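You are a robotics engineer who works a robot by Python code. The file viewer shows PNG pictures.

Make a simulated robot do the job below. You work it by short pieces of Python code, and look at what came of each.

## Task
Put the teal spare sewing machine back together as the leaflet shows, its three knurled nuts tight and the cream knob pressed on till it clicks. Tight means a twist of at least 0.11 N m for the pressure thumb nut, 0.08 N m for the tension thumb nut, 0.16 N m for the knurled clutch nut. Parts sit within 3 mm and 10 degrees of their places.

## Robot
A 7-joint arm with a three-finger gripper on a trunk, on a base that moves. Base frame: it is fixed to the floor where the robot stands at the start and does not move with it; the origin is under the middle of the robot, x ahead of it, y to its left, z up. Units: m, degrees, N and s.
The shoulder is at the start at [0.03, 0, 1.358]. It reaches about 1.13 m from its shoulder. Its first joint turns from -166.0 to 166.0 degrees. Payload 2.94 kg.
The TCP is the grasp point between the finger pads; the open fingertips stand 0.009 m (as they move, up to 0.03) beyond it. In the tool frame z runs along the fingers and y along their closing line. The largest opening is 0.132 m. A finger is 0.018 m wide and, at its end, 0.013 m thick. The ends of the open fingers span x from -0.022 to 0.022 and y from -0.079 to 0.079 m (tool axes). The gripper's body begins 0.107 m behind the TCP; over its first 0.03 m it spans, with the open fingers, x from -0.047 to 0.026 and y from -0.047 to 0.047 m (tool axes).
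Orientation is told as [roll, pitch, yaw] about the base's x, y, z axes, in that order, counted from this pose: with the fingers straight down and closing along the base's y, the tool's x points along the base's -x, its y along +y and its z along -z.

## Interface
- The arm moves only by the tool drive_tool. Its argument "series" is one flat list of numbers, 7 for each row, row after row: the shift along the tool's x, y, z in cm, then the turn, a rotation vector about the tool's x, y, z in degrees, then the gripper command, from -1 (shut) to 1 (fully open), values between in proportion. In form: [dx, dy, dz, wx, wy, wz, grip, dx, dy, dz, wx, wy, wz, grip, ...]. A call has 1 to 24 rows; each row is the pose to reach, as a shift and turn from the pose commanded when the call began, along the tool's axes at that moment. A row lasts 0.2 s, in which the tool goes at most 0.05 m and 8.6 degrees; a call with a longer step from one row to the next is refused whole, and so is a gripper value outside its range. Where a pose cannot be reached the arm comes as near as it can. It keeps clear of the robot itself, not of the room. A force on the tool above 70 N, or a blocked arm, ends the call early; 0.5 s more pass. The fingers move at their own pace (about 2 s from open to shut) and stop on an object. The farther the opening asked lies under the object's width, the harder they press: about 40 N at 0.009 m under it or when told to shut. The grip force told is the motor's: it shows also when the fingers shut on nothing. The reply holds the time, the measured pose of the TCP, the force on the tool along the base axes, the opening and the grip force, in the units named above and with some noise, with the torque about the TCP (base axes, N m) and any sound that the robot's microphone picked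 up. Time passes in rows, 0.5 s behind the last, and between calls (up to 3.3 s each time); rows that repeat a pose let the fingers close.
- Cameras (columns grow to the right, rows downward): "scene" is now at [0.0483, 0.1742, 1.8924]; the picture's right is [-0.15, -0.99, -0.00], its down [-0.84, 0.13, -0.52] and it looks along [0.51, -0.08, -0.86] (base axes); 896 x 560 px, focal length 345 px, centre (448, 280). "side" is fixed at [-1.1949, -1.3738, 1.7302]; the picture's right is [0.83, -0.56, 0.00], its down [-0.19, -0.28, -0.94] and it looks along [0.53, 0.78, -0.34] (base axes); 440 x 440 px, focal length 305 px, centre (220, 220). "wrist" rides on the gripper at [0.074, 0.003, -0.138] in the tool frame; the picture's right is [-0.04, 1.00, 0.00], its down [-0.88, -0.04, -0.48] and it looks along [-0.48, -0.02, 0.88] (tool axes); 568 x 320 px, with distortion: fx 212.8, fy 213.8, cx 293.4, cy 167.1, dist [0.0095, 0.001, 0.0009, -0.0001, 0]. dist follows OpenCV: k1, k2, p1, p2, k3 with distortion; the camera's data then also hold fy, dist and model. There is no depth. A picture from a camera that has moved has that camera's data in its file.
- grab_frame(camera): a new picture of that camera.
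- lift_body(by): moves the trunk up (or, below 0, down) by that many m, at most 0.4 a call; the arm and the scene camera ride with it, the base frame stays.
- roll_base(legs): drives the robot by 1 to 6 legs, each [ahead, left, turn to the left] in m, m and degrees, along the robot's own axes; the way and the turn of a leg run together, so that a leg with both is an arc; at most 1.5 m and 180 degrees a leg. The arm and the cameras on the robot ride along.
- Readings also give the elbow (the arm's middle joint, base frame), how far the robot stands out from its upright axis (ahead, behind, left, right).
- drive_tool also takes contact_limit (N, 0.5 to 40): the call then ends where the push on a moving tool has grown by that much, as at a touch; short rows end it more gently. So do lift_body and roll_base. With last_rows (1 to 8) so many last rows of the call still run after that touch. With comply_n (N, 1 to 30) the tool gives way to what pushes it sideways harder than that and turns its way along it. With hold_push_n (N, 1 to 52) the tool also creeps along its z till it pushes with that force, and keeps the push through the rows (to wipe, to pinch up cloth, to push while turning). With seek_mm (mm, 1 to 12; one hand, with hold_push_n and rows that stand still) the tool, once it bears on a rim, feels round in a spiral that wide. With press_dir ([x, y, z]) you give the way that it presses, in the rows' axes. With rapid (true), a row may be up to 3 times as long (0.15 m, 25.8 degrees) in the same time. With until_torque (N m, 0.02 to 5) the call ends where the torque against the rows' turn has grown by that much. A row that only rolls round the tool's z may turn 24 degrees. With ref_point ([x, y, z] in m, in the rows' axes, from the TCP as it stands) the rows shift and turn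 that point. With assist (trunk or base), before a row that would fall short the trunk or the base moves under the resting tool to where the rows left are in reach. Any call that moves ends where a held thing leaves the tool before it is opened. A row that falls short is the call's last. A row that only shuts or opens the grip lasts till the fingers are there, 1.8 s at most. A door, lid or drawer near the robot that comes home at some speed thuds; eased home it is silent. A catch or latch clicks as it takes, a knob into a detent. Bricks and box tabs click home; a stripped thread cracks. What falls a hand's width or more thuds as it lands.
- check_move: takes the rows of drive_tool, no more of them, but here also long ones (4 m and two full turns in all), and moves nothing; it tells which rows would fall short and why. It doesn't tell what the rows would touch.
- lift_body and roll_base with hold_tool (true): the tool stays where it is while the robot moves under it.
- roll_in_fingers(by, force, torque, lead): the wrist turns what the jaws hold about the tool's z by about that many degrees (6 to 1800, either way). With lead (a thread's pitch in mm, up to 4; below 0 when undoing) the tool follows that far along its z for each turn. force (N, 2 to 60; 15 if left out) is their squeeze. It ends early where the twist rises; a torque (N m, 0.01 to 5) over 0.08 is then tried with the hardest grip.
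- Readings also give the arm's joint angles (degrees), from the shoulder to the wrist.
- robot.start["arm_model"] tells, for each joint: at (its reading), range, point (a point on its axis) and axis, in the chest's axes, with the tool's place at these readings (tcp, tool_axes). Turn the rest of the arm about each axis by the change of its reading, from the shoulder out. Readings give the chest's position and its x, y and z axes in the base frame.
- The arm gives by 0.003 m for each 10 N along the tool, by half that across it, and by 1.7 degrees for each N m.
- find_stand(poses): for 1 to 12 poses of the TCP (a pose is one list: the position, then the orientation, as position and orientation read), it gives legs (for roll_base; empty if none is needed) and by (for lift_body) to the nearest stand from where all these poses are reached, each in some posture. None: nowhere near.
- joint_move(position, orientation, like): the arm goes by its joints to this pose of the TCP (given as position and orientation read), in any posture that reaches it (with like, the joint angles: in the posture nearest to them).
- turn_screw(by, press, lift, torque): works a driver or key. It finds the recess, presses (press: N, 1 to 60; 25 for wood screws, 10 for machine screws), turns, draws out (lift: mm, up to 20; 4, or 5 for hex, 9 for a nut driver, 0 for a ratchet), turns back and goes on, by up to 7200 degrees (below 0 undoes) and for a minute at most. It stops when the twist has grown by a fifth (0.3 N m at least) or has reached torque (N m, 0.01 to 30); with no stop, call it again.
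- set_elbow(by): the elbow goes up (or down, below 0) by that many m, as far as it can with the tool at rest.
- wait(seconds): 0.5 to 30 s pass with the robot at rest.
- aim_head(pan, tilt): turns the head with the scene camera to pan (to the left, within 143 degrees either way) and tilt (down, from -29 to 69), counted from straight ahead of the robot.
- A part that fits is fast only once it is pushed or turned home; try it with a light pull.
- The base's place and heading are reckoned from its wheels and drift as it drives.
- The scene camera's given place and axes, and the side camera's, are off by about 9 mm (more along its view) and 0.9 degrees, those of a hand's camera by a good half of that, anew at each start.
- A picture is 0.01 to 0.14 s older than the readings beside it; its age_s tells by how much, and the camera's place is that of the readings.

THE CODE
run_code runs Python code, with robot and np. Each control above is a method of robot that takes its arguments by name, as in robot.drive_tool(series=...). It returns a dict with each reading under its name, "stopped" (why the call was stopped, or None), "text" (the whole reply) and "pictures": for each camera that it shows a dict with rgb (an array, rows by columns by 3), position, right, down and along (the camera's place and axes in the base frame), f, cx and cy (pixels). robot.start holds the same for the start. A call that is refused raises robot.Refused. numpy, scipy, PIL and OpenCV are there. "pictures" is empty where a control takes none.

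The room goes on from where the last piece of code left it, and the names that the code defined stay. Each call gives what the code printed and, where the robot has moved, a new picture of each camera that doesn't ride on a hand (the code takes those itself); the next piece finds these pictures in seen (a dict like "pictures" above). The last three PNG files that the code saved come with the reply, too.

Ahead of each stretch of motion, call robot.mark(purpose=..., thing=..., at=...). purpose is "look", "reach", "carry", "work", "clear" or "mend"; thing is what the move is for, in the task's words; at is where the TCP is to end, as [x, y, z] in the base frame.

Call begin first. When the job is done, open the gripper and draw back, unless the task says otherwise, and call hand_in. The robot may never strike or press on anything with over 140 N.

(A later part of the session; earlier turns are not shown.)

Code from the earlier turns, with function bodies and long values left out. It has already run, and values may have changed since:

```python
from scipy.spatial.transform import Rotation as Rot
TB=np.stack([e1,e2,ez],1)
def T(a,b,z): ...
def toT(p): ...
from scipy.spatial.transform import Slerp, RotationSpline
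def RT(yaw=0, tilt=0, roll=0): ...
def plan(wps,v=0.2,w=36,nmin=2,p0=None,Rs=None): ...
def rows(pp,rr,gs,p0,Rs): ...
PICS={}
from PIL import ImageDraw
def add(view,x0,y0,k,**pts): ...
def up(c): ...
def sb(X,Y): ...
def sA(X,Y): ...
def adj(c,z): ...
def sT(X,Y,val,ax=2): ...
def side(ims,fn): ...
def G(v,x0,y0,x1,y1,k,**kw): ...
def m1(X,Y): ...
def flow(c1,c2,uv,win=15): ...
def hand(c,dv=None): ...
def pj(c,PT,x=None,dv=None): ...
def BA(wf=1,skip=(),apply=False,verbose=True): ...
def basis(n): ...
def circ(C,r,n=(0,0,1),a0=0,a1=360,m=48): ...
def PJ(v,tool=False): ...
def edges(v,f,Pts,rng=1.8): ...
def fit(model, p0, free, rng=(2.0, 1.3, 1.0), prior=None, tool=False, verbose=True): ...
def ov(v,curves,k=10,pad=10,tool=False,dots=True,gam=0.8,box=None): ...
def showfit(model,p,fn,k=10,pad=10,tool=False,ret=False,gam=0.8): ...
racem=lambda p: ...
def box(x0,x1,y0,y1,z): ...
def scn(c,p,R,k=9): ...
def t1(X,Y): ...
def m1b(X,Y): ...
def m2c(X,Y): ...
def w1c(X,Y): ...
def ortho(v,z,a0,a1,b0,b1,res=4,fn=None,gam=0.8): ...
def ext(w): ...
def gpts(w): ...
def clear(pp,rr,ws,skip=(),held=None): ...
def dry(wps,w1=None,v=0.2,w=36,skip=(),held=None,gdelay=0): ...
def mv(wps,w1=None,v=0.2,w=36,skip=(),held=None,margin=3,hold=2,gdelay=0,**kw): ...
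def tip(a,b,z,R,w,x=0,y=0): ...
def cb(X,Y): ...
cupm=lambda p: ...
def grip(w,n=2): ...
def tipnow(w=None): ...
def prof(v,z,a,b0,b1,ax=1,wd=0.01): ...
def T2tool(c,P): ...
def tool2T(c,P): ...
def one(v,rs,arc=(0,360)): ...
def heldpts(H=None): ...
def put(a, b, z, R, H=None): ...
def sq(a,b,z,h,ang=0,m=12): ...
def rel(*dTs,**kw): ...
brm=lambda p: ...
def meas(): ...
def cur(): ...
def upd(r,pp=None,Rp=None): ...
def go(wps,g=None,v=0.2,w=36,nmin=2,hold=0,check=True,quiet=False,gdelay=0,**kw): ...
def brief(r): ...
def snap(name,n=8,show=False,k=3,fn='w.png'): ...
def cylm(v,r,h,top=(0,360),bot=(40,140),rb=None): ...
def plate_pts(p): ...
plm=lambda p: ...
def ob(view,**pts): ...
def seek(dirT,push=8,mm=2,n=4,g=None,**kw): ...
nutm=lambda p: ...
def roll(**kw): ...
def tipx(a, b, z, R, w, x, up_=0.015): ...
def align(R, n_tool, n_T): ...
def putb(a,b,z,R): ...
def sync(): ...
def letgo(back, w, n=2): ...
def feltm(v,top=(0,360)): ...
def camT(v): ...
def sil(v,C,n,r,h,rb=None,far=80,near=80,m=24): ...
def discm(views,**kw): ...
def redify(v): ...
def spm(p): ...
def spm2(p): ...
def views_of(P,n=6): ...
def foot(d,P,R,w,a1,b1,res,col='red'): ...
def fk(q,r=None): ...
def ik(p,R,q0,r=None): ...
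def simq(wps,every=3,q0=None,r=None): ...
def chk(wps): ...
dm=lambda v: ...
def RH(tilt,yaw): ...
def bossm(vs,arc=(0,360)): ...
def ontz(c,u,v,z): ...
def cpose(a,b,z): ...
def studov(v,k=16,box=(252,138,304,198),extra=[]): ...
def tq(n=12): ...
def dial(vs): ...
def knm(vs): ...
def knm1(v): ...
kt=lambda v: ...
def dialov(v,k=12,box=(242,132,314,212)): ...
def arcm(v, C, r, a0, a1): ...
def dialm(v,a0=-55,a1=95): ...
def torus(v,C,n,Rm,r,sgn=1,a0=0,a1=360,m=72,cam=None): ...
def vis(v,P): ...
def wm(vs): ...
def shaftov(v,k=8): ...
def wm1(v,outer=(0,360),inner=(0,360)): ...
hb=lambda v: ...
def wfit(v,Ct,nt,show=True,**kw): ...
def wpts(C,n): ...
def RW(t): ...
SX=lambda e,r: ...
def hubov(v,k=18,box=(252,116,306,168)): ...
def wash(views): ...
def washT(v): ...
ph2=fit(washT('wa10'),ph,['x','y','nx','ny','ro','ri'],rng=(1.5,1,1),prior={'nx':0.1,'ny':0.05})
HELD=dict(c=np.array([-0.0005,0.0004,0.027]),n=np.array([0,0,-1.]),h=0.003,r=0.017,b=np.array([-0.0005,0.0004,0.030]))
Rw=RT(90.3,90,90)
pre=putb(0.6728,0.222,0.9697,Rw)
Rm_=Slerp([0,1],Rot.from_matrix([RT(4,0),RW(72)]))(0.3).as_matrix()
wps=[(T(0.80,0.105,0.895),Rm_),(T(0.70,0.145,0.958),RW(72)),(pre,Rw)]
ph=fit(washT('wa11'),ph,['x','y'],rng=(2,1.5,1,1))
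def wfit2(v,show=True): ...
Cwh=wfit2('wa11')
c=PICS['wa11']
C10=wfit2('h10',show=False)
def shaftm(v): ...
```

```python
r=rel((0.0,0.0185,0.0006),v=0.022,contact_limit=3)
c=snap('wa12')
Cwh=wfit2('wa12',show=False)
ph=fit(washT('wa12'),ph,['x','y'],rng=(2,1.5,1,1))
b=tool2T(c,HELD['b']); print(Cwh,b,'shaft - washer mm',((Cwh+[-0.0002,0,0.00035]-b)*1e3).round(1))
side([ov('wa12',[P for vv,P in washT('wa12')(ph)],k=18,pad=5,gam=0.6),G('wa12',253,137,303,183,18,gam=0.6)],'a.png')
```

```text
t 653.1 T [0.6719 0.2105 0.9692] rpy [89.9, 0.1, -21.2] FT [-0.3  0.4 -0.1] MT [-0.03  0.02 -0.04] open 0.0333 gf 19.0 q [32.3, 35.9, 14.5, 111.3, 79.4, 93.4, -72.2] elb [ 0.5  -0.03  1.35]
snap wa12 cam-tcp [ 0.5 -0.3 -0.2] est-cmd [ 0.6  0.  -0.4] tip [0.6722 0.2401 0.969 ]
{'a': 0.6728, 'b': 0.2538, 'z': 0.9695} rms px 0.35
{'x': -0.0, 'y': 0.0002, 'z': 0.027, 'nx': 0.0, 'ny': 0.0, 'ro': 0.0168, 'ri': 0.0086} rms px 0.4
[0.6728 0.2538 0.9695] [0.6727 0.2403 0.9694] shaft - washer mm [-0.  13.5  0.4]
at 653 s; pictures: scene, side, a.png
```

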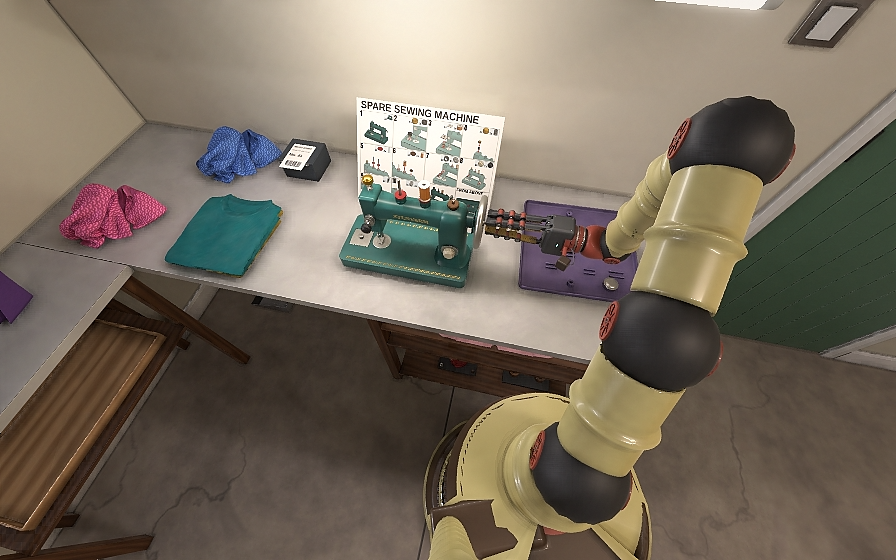

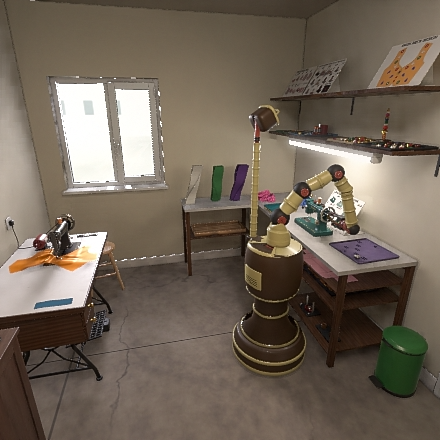

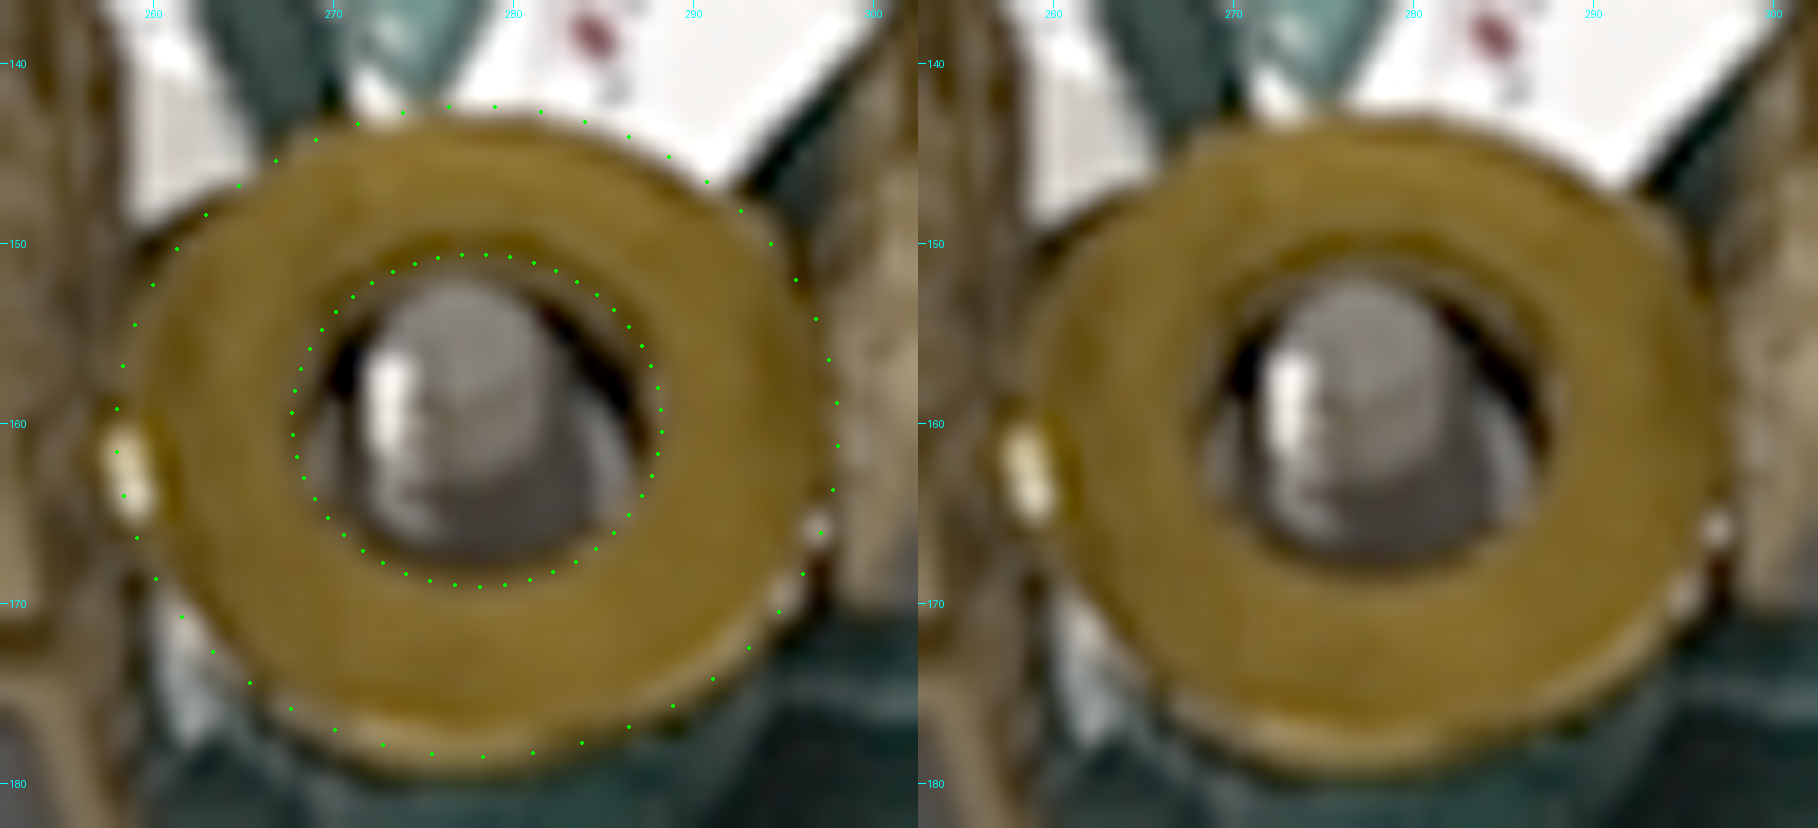

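```python
r=rel((0.0,0.002,0.0007),(0.0,0.0105,0.0007),v=0.01,contact_limit=4)
c=snap('wa13')
Cwh=wfit2('wa13',show=False)
ph=fit(washT('wa13'),ph,['x','y'],rng=(2,1.5,1,1))
b=tool2T(c,HELD['b']); print(Cwh,b,'shaft - washer mm',((Cwh+[-0.0002,0,0.00035]-b)*1e3).round(1))
side([G('wa12',253,137,303,183,18,gam=0.6),G('wa13',253,137,303,183,18,gam=0.6)],'a.png')
```

```text
t 655.0 T [0.6723 0.217  0.9695] rpy [89.9, 0.1, -21.2] FT [-0.5 -1.6 -1.6] MT [-0.01 -0.    0.  ] open 0.0333 gf 18.7 q [31.5, 35.6, 14.6, 111.6, 80.2, 93.1, -72.2] elb [ 0.5  -0.02  1.35]
   >> stopped in row 7: the force on the tool changed by as much as was asked; the commanded pose now lies on the row's line, as far along as the tool got
snap wa13 cam-tcp [0.6 0.7 0.6] est-cmd [0.3 0.3 0.3] tip [0.6724 0.2472 0.9697]
{'a': 0.6731, 'b': 0.254, 'z': 0.9691} rms px 0.39
{'x': -0.0002, 'y': 0.0002, 'z': 0.027, 'nx': 0.0, 'ny': 0.0, 'ro': 0.0168, 'ri': 0.0086} rms px 0.32
[0.6731 0.254  0.9691] [0.6729 0.2474 0.9701] shaft - washer mm [-0.1  6.6 -0.7]
at 655 s; pictures: scene, side, a.png
```

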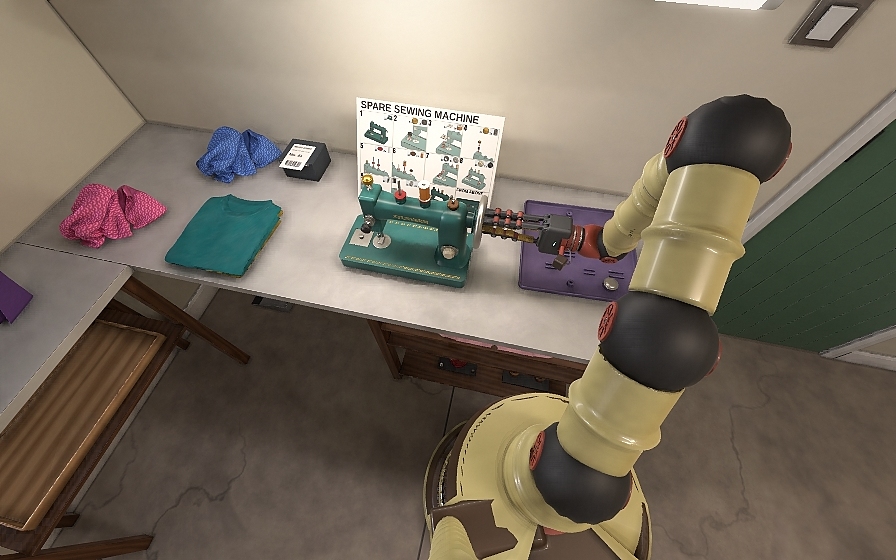

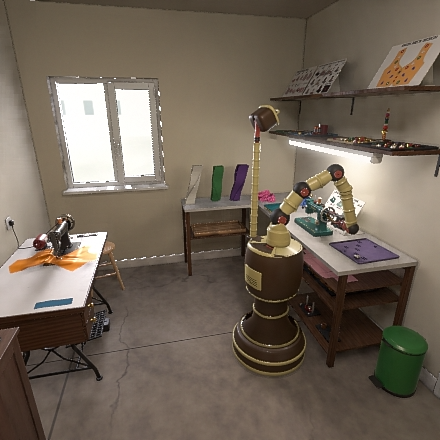

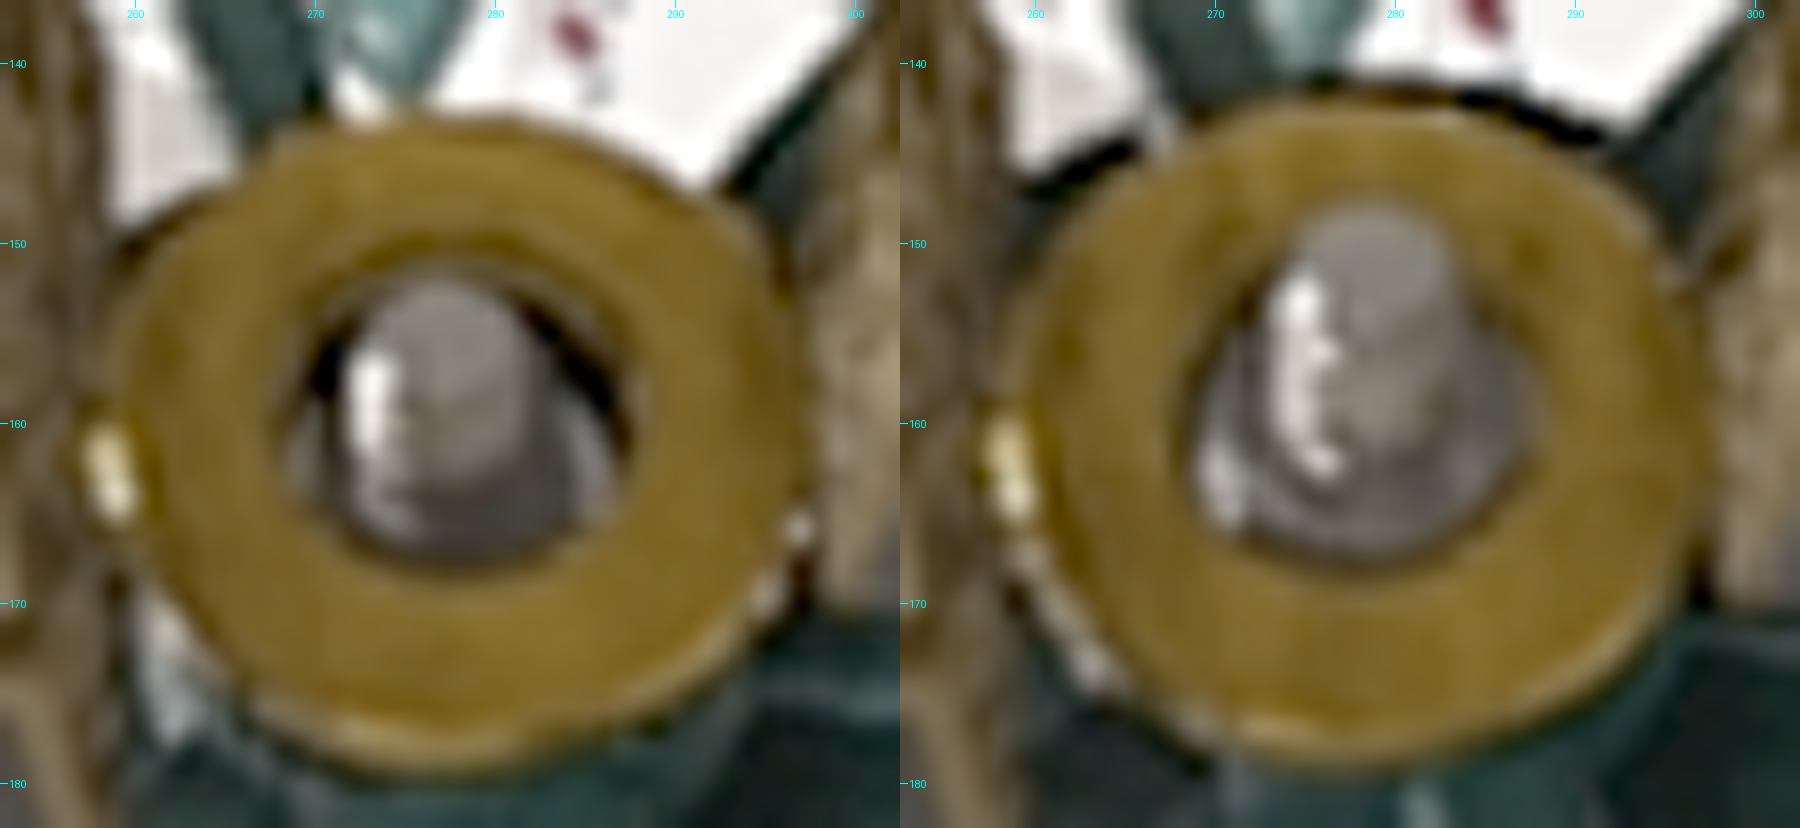

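```python
robot.mark(purpose='work',thing='brass washer',at=[float(a) for a in T(0.6723,0.219,0.969)])
r=rel((-0.0001,0.0,-0.0008),(-0.0001,0.0025,-0.0008),v=0.006,hold=2)
c=snap('wa14')
Cwh=wfit2('wa14',show=False)
ph=fit(washT('wa14'),ph,['x','y'],rng=(2,1.5,1,1))
b=tool2T(c,HELD['b']); print(Cwh,b,'shaft - washer mm',((Cwh+[-0.0002,0,0.00035]-b)*1e3).round(1))
side([G('wa13',253,137,303,183,18,gam=0.6),G('wa14',253,137,303,183,18,gam=0.6)],'a.png')
```

```text
t 656.2 T [0.672  0.218  0.9698] rpy [89.9, 0.0, -21.2] FT [ 0.  -7.8  0.1] MT [-0.03  0.01  0.01] open 0.0333 gf 18.6 q [31.4, 35.7, 14.7, 111.6, 80.3, 93.0, -72.4] elb [ 0.5  -0.02  1.35]
snap wa14 cam-tcp [-0.9 -1.2 -0.1] est-cmd [-0.7 -1.5  0.3] tip [0.6715 0.2472 0.9697]
{'a': 0.6723, 'b': 0.2539, 'z': 0.97} rms px 0.38
{'x': -0.0002, 'y': 0.0001, 'z': 0.027, 'nx': 0.0, 'ny': 0.0, 'ro': 0.0168, 'ri': 0.0086} rms px 0.33
[0.6723 0.2539 0.97  ] [0.672  0.2474 0.9701] shaft - washer mm [0.1 6.5 0.2]
at 656 s; pictures: scene, side, a.png
```

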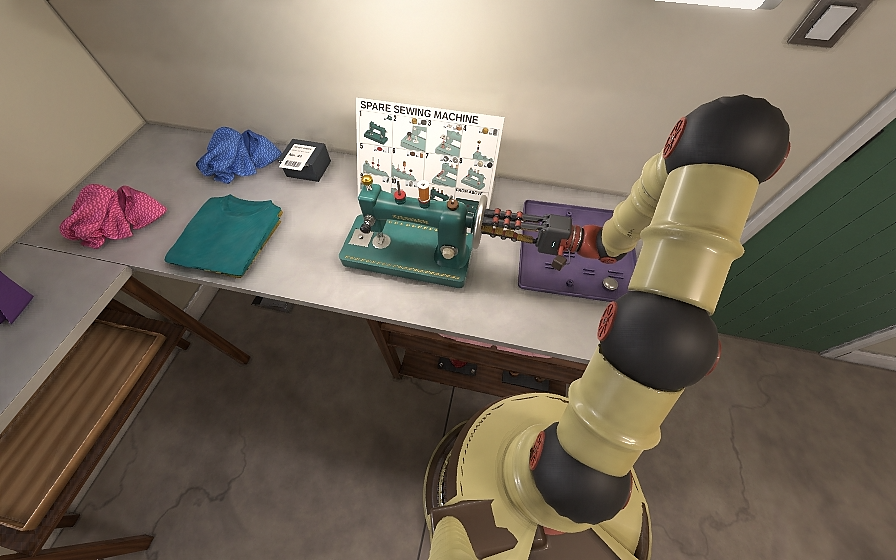

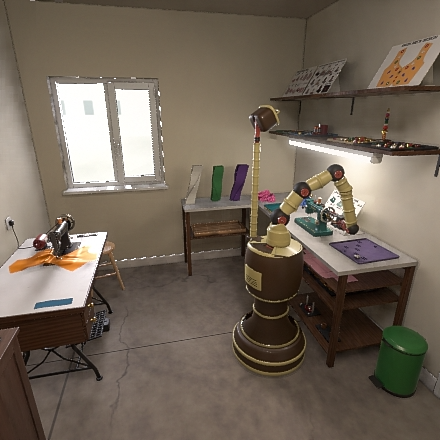

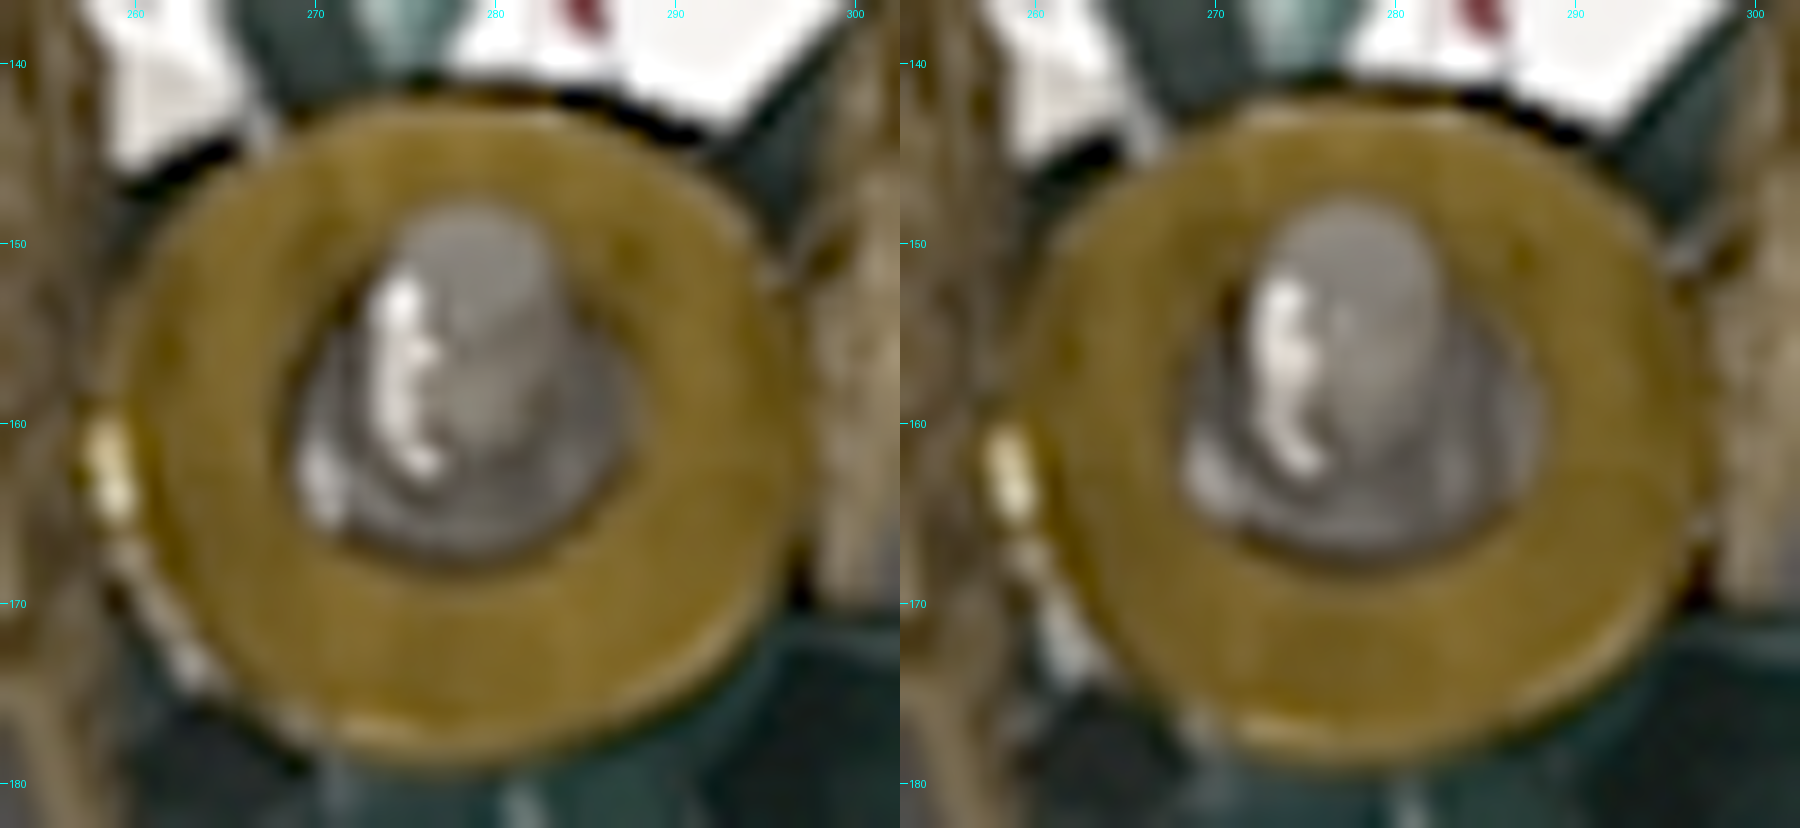

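```python
robot.mark(purpose='clear',thing='brass washer',at=[float(a) for a in T(0.672,0.19,0.97)])
r=letgo((0,-0.0019,-0.0003),0.052,n=2)
print(r['contact_force'])
c=snap('wa15')
Cwh=wfit2('wa15',show=False)
ph=fit(washT('wa15'),ph,['x','y'],rng=(2,1.5,1,1))
side([G('wa14',253,137,303,183,18,gam=0.6),G('wa15',253,137,303,183,18,gam=0.6)],'a.png')
ims=[]
for _,v,uv in views_of([0.688,-0.122,0.797],6):
    print(v,uv,camT(v)); ims.append(G(v,int(uv[0]-38),int(uv[1]-36),int(uv[0]+38),int(uv[1]+36),8))
side(ims[:3],'b.png'); side(ims[3:],'c.png')
```

```text
t 657.5 T [0.6727 0.2182 0.9676] rpy [90.0, 0.2, -21.0] FT [-0.1 -0.  -0. ] MT [ 0.01 -0.01  0.  ] open 0.0523 gf 0.1 q [31.4, 35.8, 14.7, 111.5, 80.1, 93.2, -72.4] elb [ 0.5  -0.02  1.35]
[0.1, -0.7, 0.4]
snap wa15 cam-tcp [-0.8  0.2  1.3] est-cmd [-0.4  0.1  0.7] tip [0.6722 0.2463 0.9682]
{'a': 0.6742, 'b': 0.2537, 'z': 0.9691} rms px 0.36
{'x': -0.0022, 'y': 0.001, 'z': 0.027, 'nx': 0.0, 'ny': 0.0, 'ro': 0.0168, 'ri': 0.0086} rms px 0.41
fe2 [335.0, 232.0] [ 0.7206 -0.0903  0.9495]
fe1 [326.0, 236.0] [ 0.7196 -0.0897  0.9756]
e2 [259.0, 108.0] [ 0.6643 -0.2476  0.9465]
e3 [258.0, 108.0] [ 0.6645 -0.248   0.946 ]
pl2 [477.0, 201.0] [ 0.8274 -0.0674  0.9418]
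e1 [264.0, 120.0] [ 0.6596 -0.2473  0.9647]
at 658 s; pictures: scene, side, a.png, b.png, c.png
```

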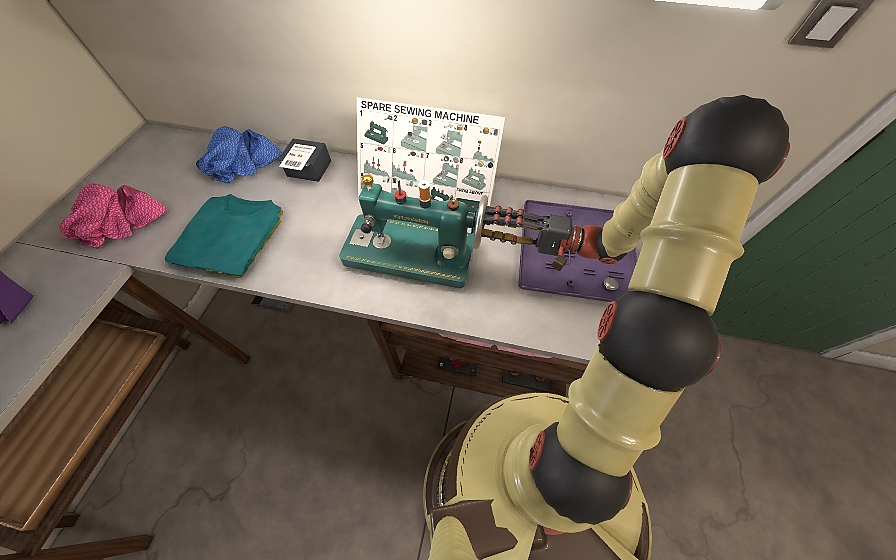

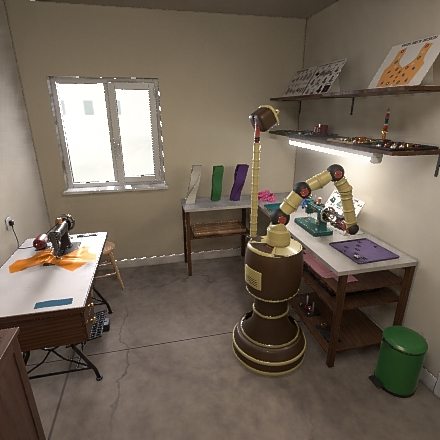

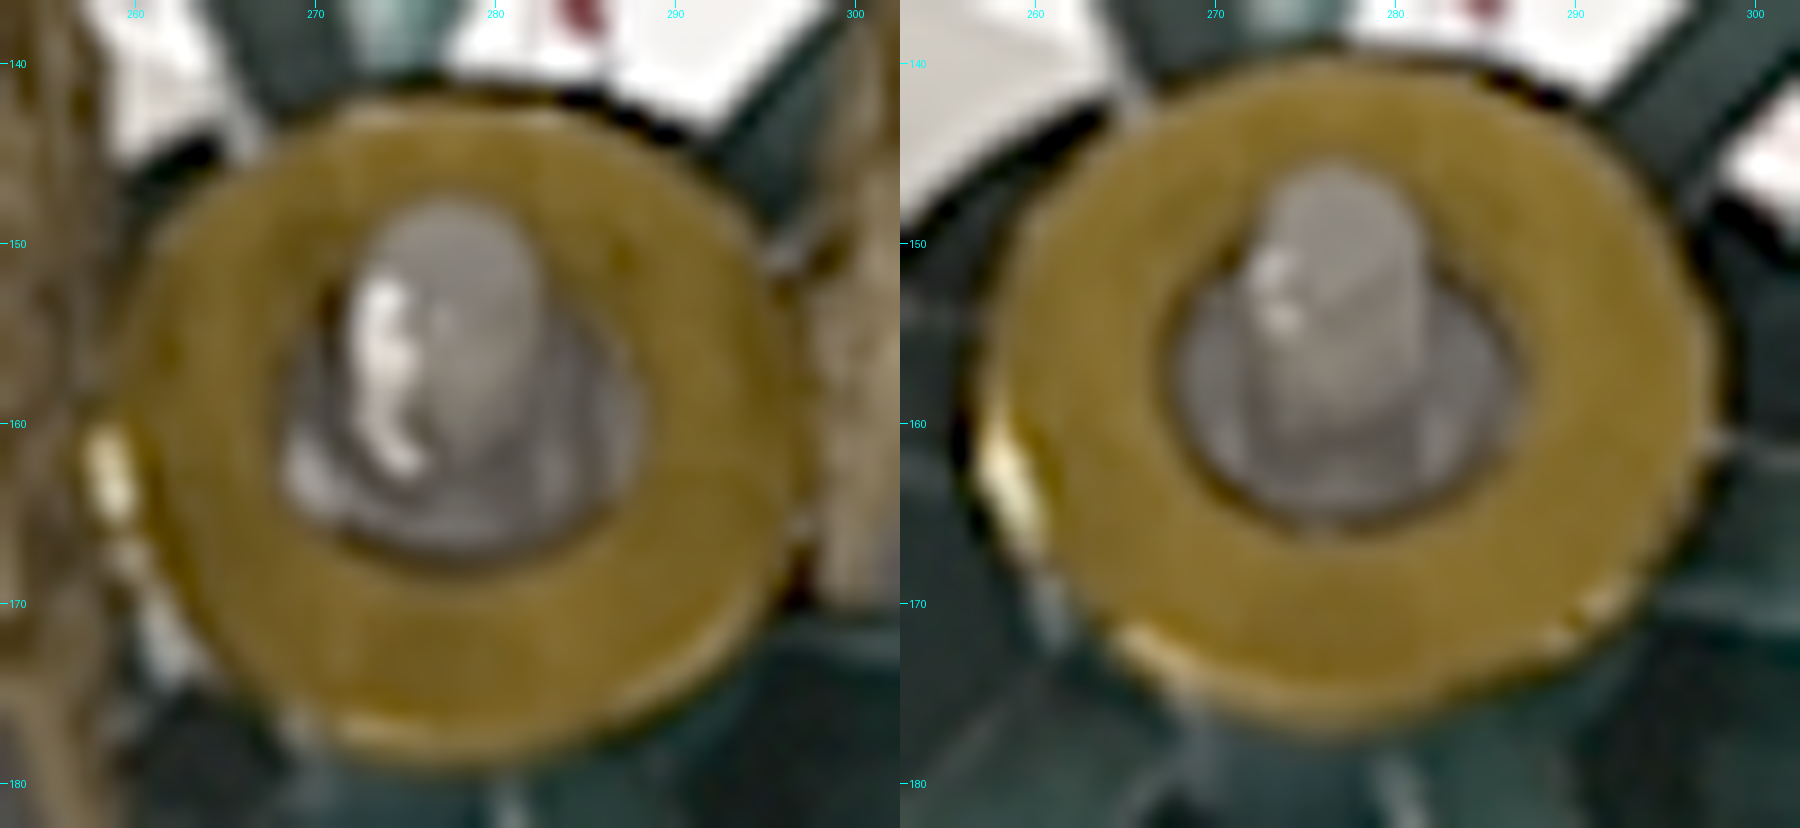

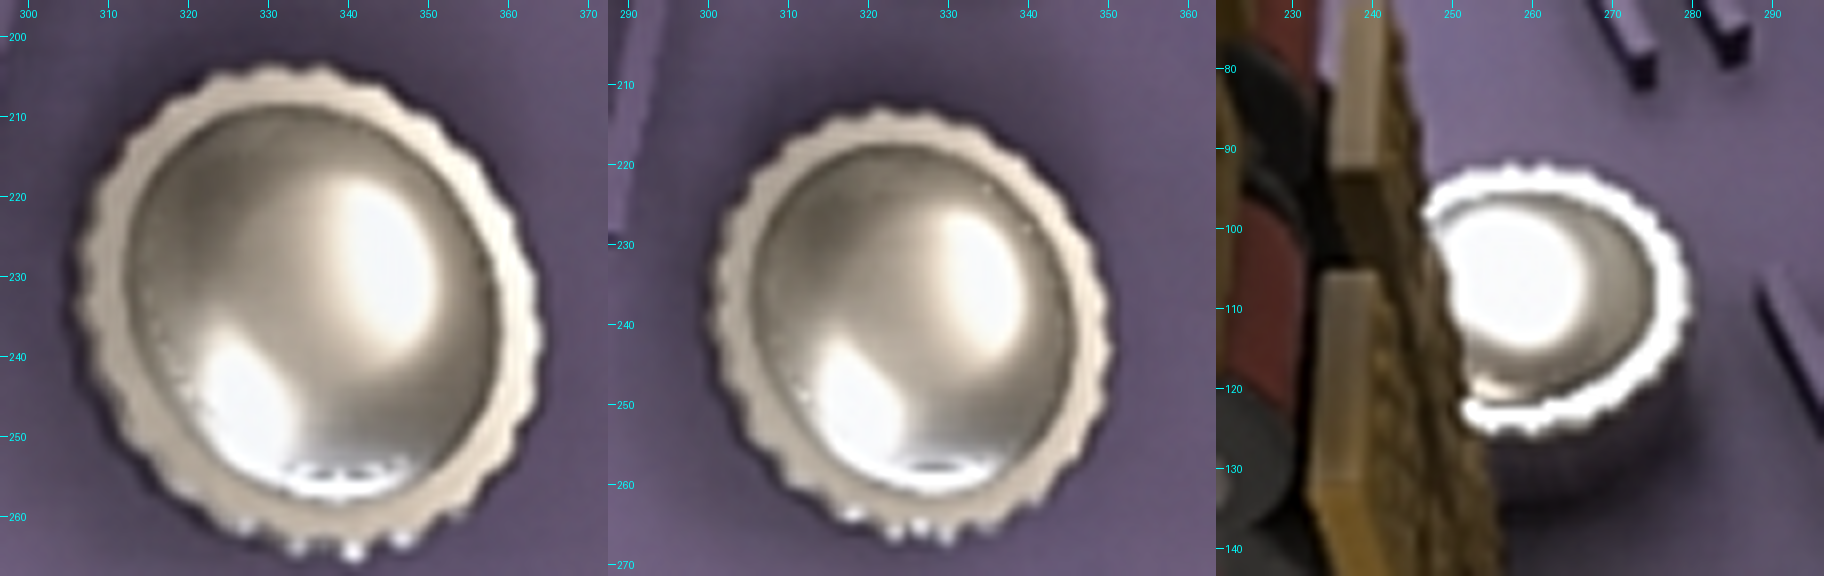

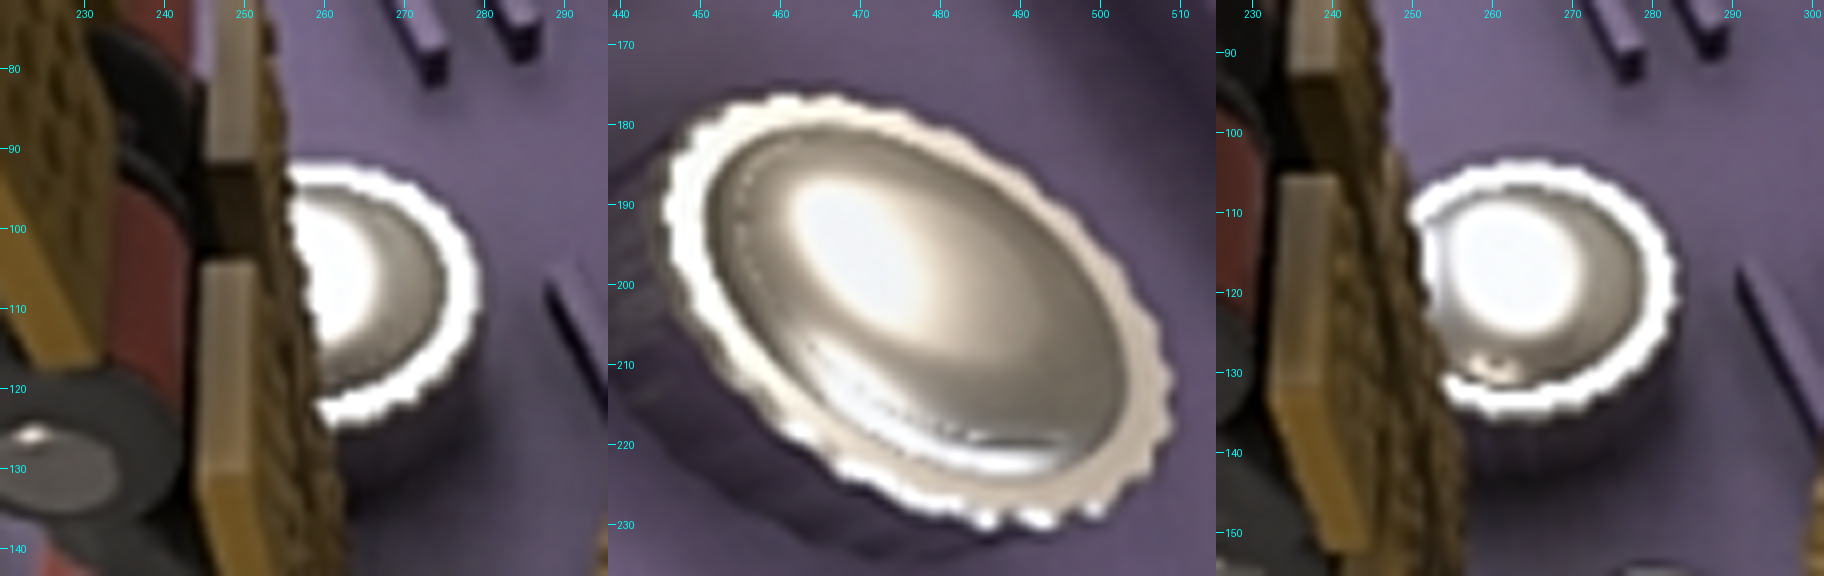

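```python
V=['fe2','fe1','pl2']
m=lambda p:[(v,circ([p['a'],p['b'],p['z']],p[k])) for v in V for k in ('ro','ri')]+[(v,circ([p['a'],p['b'],p['z']],p[k],a0=A0,a1=A0+150)) for v in ('e1',) for k in ('ro','ri')]
# arc of e1 on the free side
best=max(range(0,360,10),key=lambda a:pj(PICS['e1'],circ([0.688,-0.122,0.799],0.018,a0=a,a1=a+150))[:,0].min()); A0=best
pn=fit(m,dict(a=0.688,b=-0.122,z=0.799,ro=0.0185,ri=0.015),['a','b','z','ro','ri'],rng=(4,3,2,1.5,1,1))
ims=[ov(v,[circ([pn['a'],pn['b'],pn['z']],pn['ro']),circ([pn['a'],pn['b'],pn['z']],pn['ri']),circ([pn['a'],pn['b'],0.784],pn['ro'],m=24)],k=7,pad=8,gam=0.5) for v in ['fe2','pl2','e1']]
side(ims,'a.png')
o=ortho('fe1',0.788,0.62,0.76,-0.19,-0.05,res=6); d=ImageDraw.Draw(o)
foot(d,np.array([pn['a'],pn['b'],0]),RT(0,0),0.050,0.76,-0.05,6)
o.save('b.png')
for y in (0,-30,30,90,-90):
    print(y,robot.check_move(series=rows([tip(pn['a'],pn['b'],0.80,RT(y,0),0.05)],[RT(y,0)],[0],*cur()))['text'][:200])
```

```text
{'a': 0.6878, 'b': -0.1226, 'z': 0.7993, 'ro': 0.018, 'ri': 0.018} rms px 0.21
0 every row is in reach
-30 every row is in reach
30 every row is in reach
90 every row is in reach
-90 every row is in reach
at 658 s; pictures: scene, side, a.png, b.png
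```

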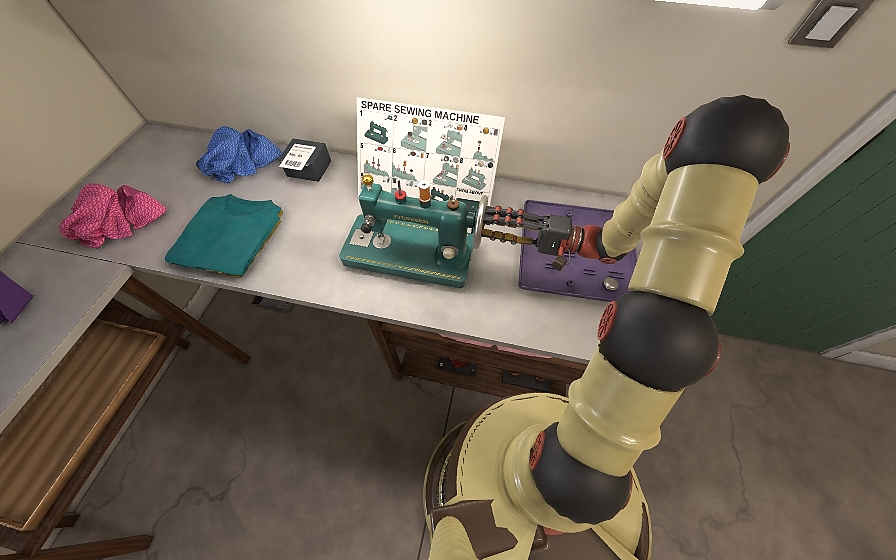

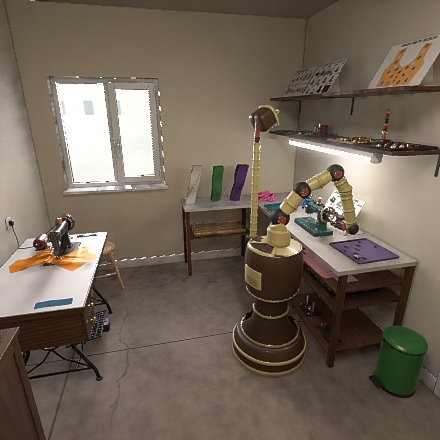

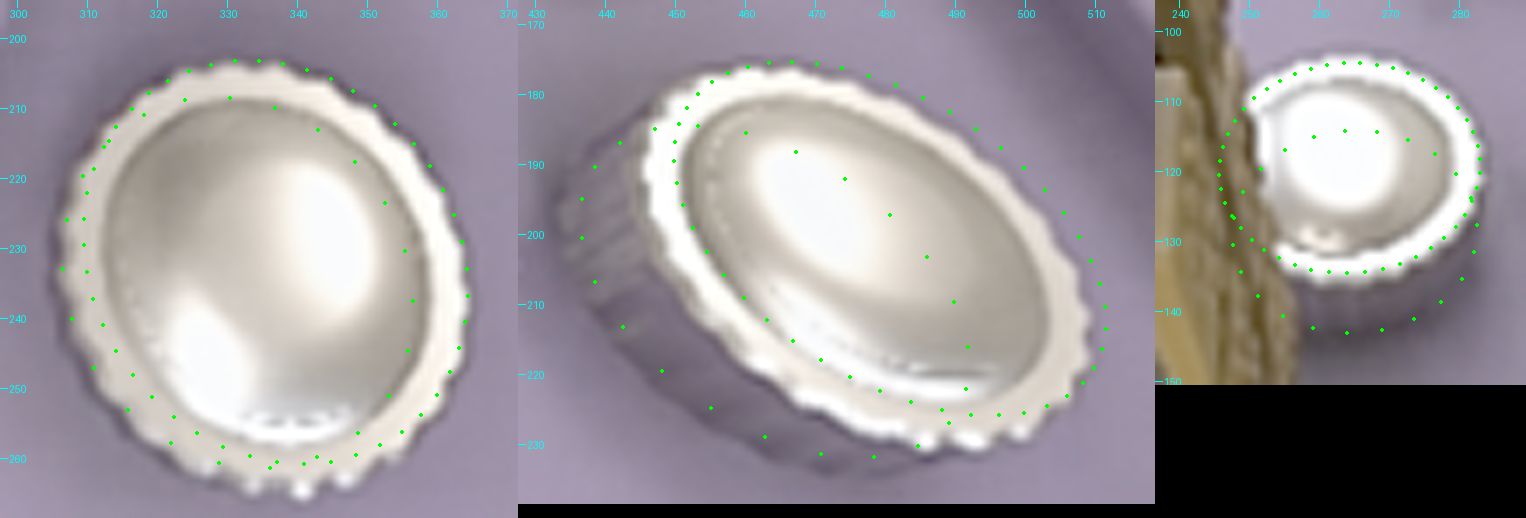

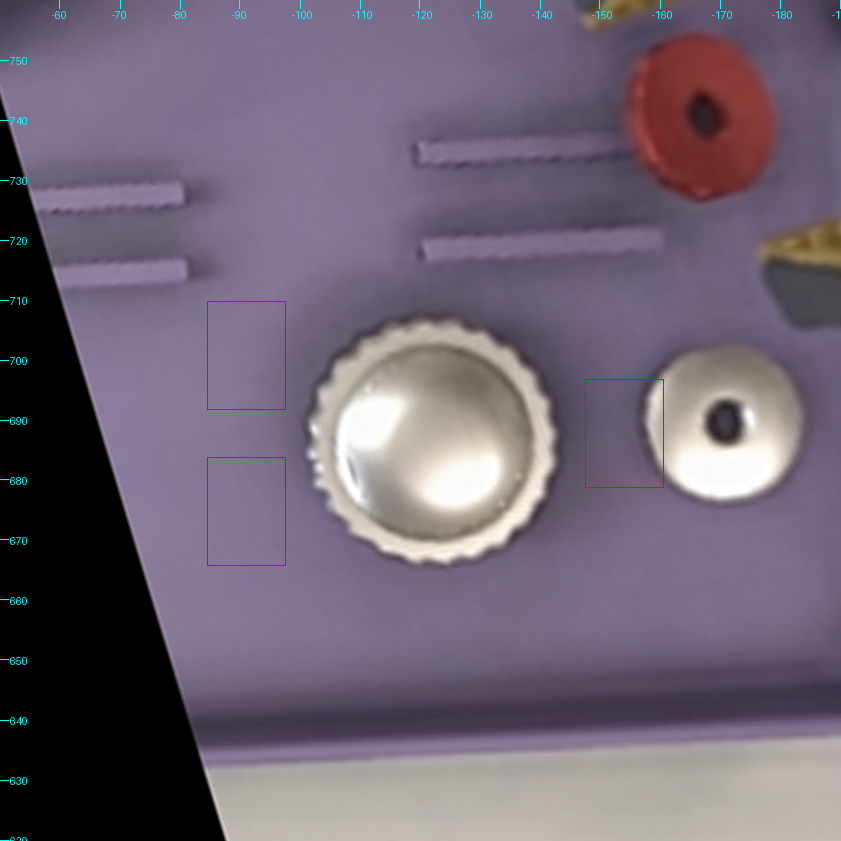

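```python
Rg=RT(0,0); wg=0.0523
p,R=cur(); pT=toT(p)
pre=tip(0.6878,-0.1213,0.812,Rg,wg)
robot.mark(purpose='reach',thing='knurled clutch nut',at=[float(a) for a in tip(0.6878,-0.1213,0.787,Rg,wg)])
wps=[(p+T(0,-0.035,0),R),(T(0.675,0.10,0.958),RW(74)),(T(0.685,-0.06,0.90),RW(24)),(pre,Rg)]
pp,rr=plan(wps,0.2,36); print([ (toT(q)).round(4).tolist() for q in pp[:4]])
r=mv(wps,skip=('wheel',),margin=3)
c=snap('cn1',show=True)
m=lambda p:[('cn1',circ([p['a'],p['b'],p['z']],p[k])) for k in ('ro','ri')]
pn=fit(m,dict(a=0.6885,b=-0.1213,z=0.798,ro=0.019,ri=0.0155),['a','b'],rng=(2,1.5,1,1))
ov('cn1',[P for _,P in m(pn)]+[circ([pn['a'],pn['b'],0.784],pn['ro'],m=24)],k=12,pad=15,gam=0.5).save('a.png')
```

```text
[[0.6723, 0.2078, 0.9683], [0.6723, 0.1772, 0.9682], [0.6734, 0.1362, 0.9643], [0.675, 0.1002, 0.958]]
clearance mm {'clutch': 10.0, 'shaft': 17.4}
t 661.0 T [ 0.6891 -0.1214  0.841 ] rpy [-0.1, -0.2, -21.3] FT [-0.1 -0.7 -0.3] MT [-0.01  0.05  0.02] open 0.0523 gf 0.0 q [38.6, 24.1, 11.0, 109.3, 0.1, 35.1, -17.4] elb [ 0.42 -0.04  1.43]
snap cn1 cam-tcp [-0.3  1.3  0.5] est-cmd [0.5 0.6 0.7] tip [ 0.689  -0.1208  0.8132]
{'a': 0.6877, 'b': -0.1211, 'z': 0.798, 'ro': 0.019, 'ri': 0.0155} rms px 0.36
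at 661 s; pictures: scene, side, w.png, a.png
```

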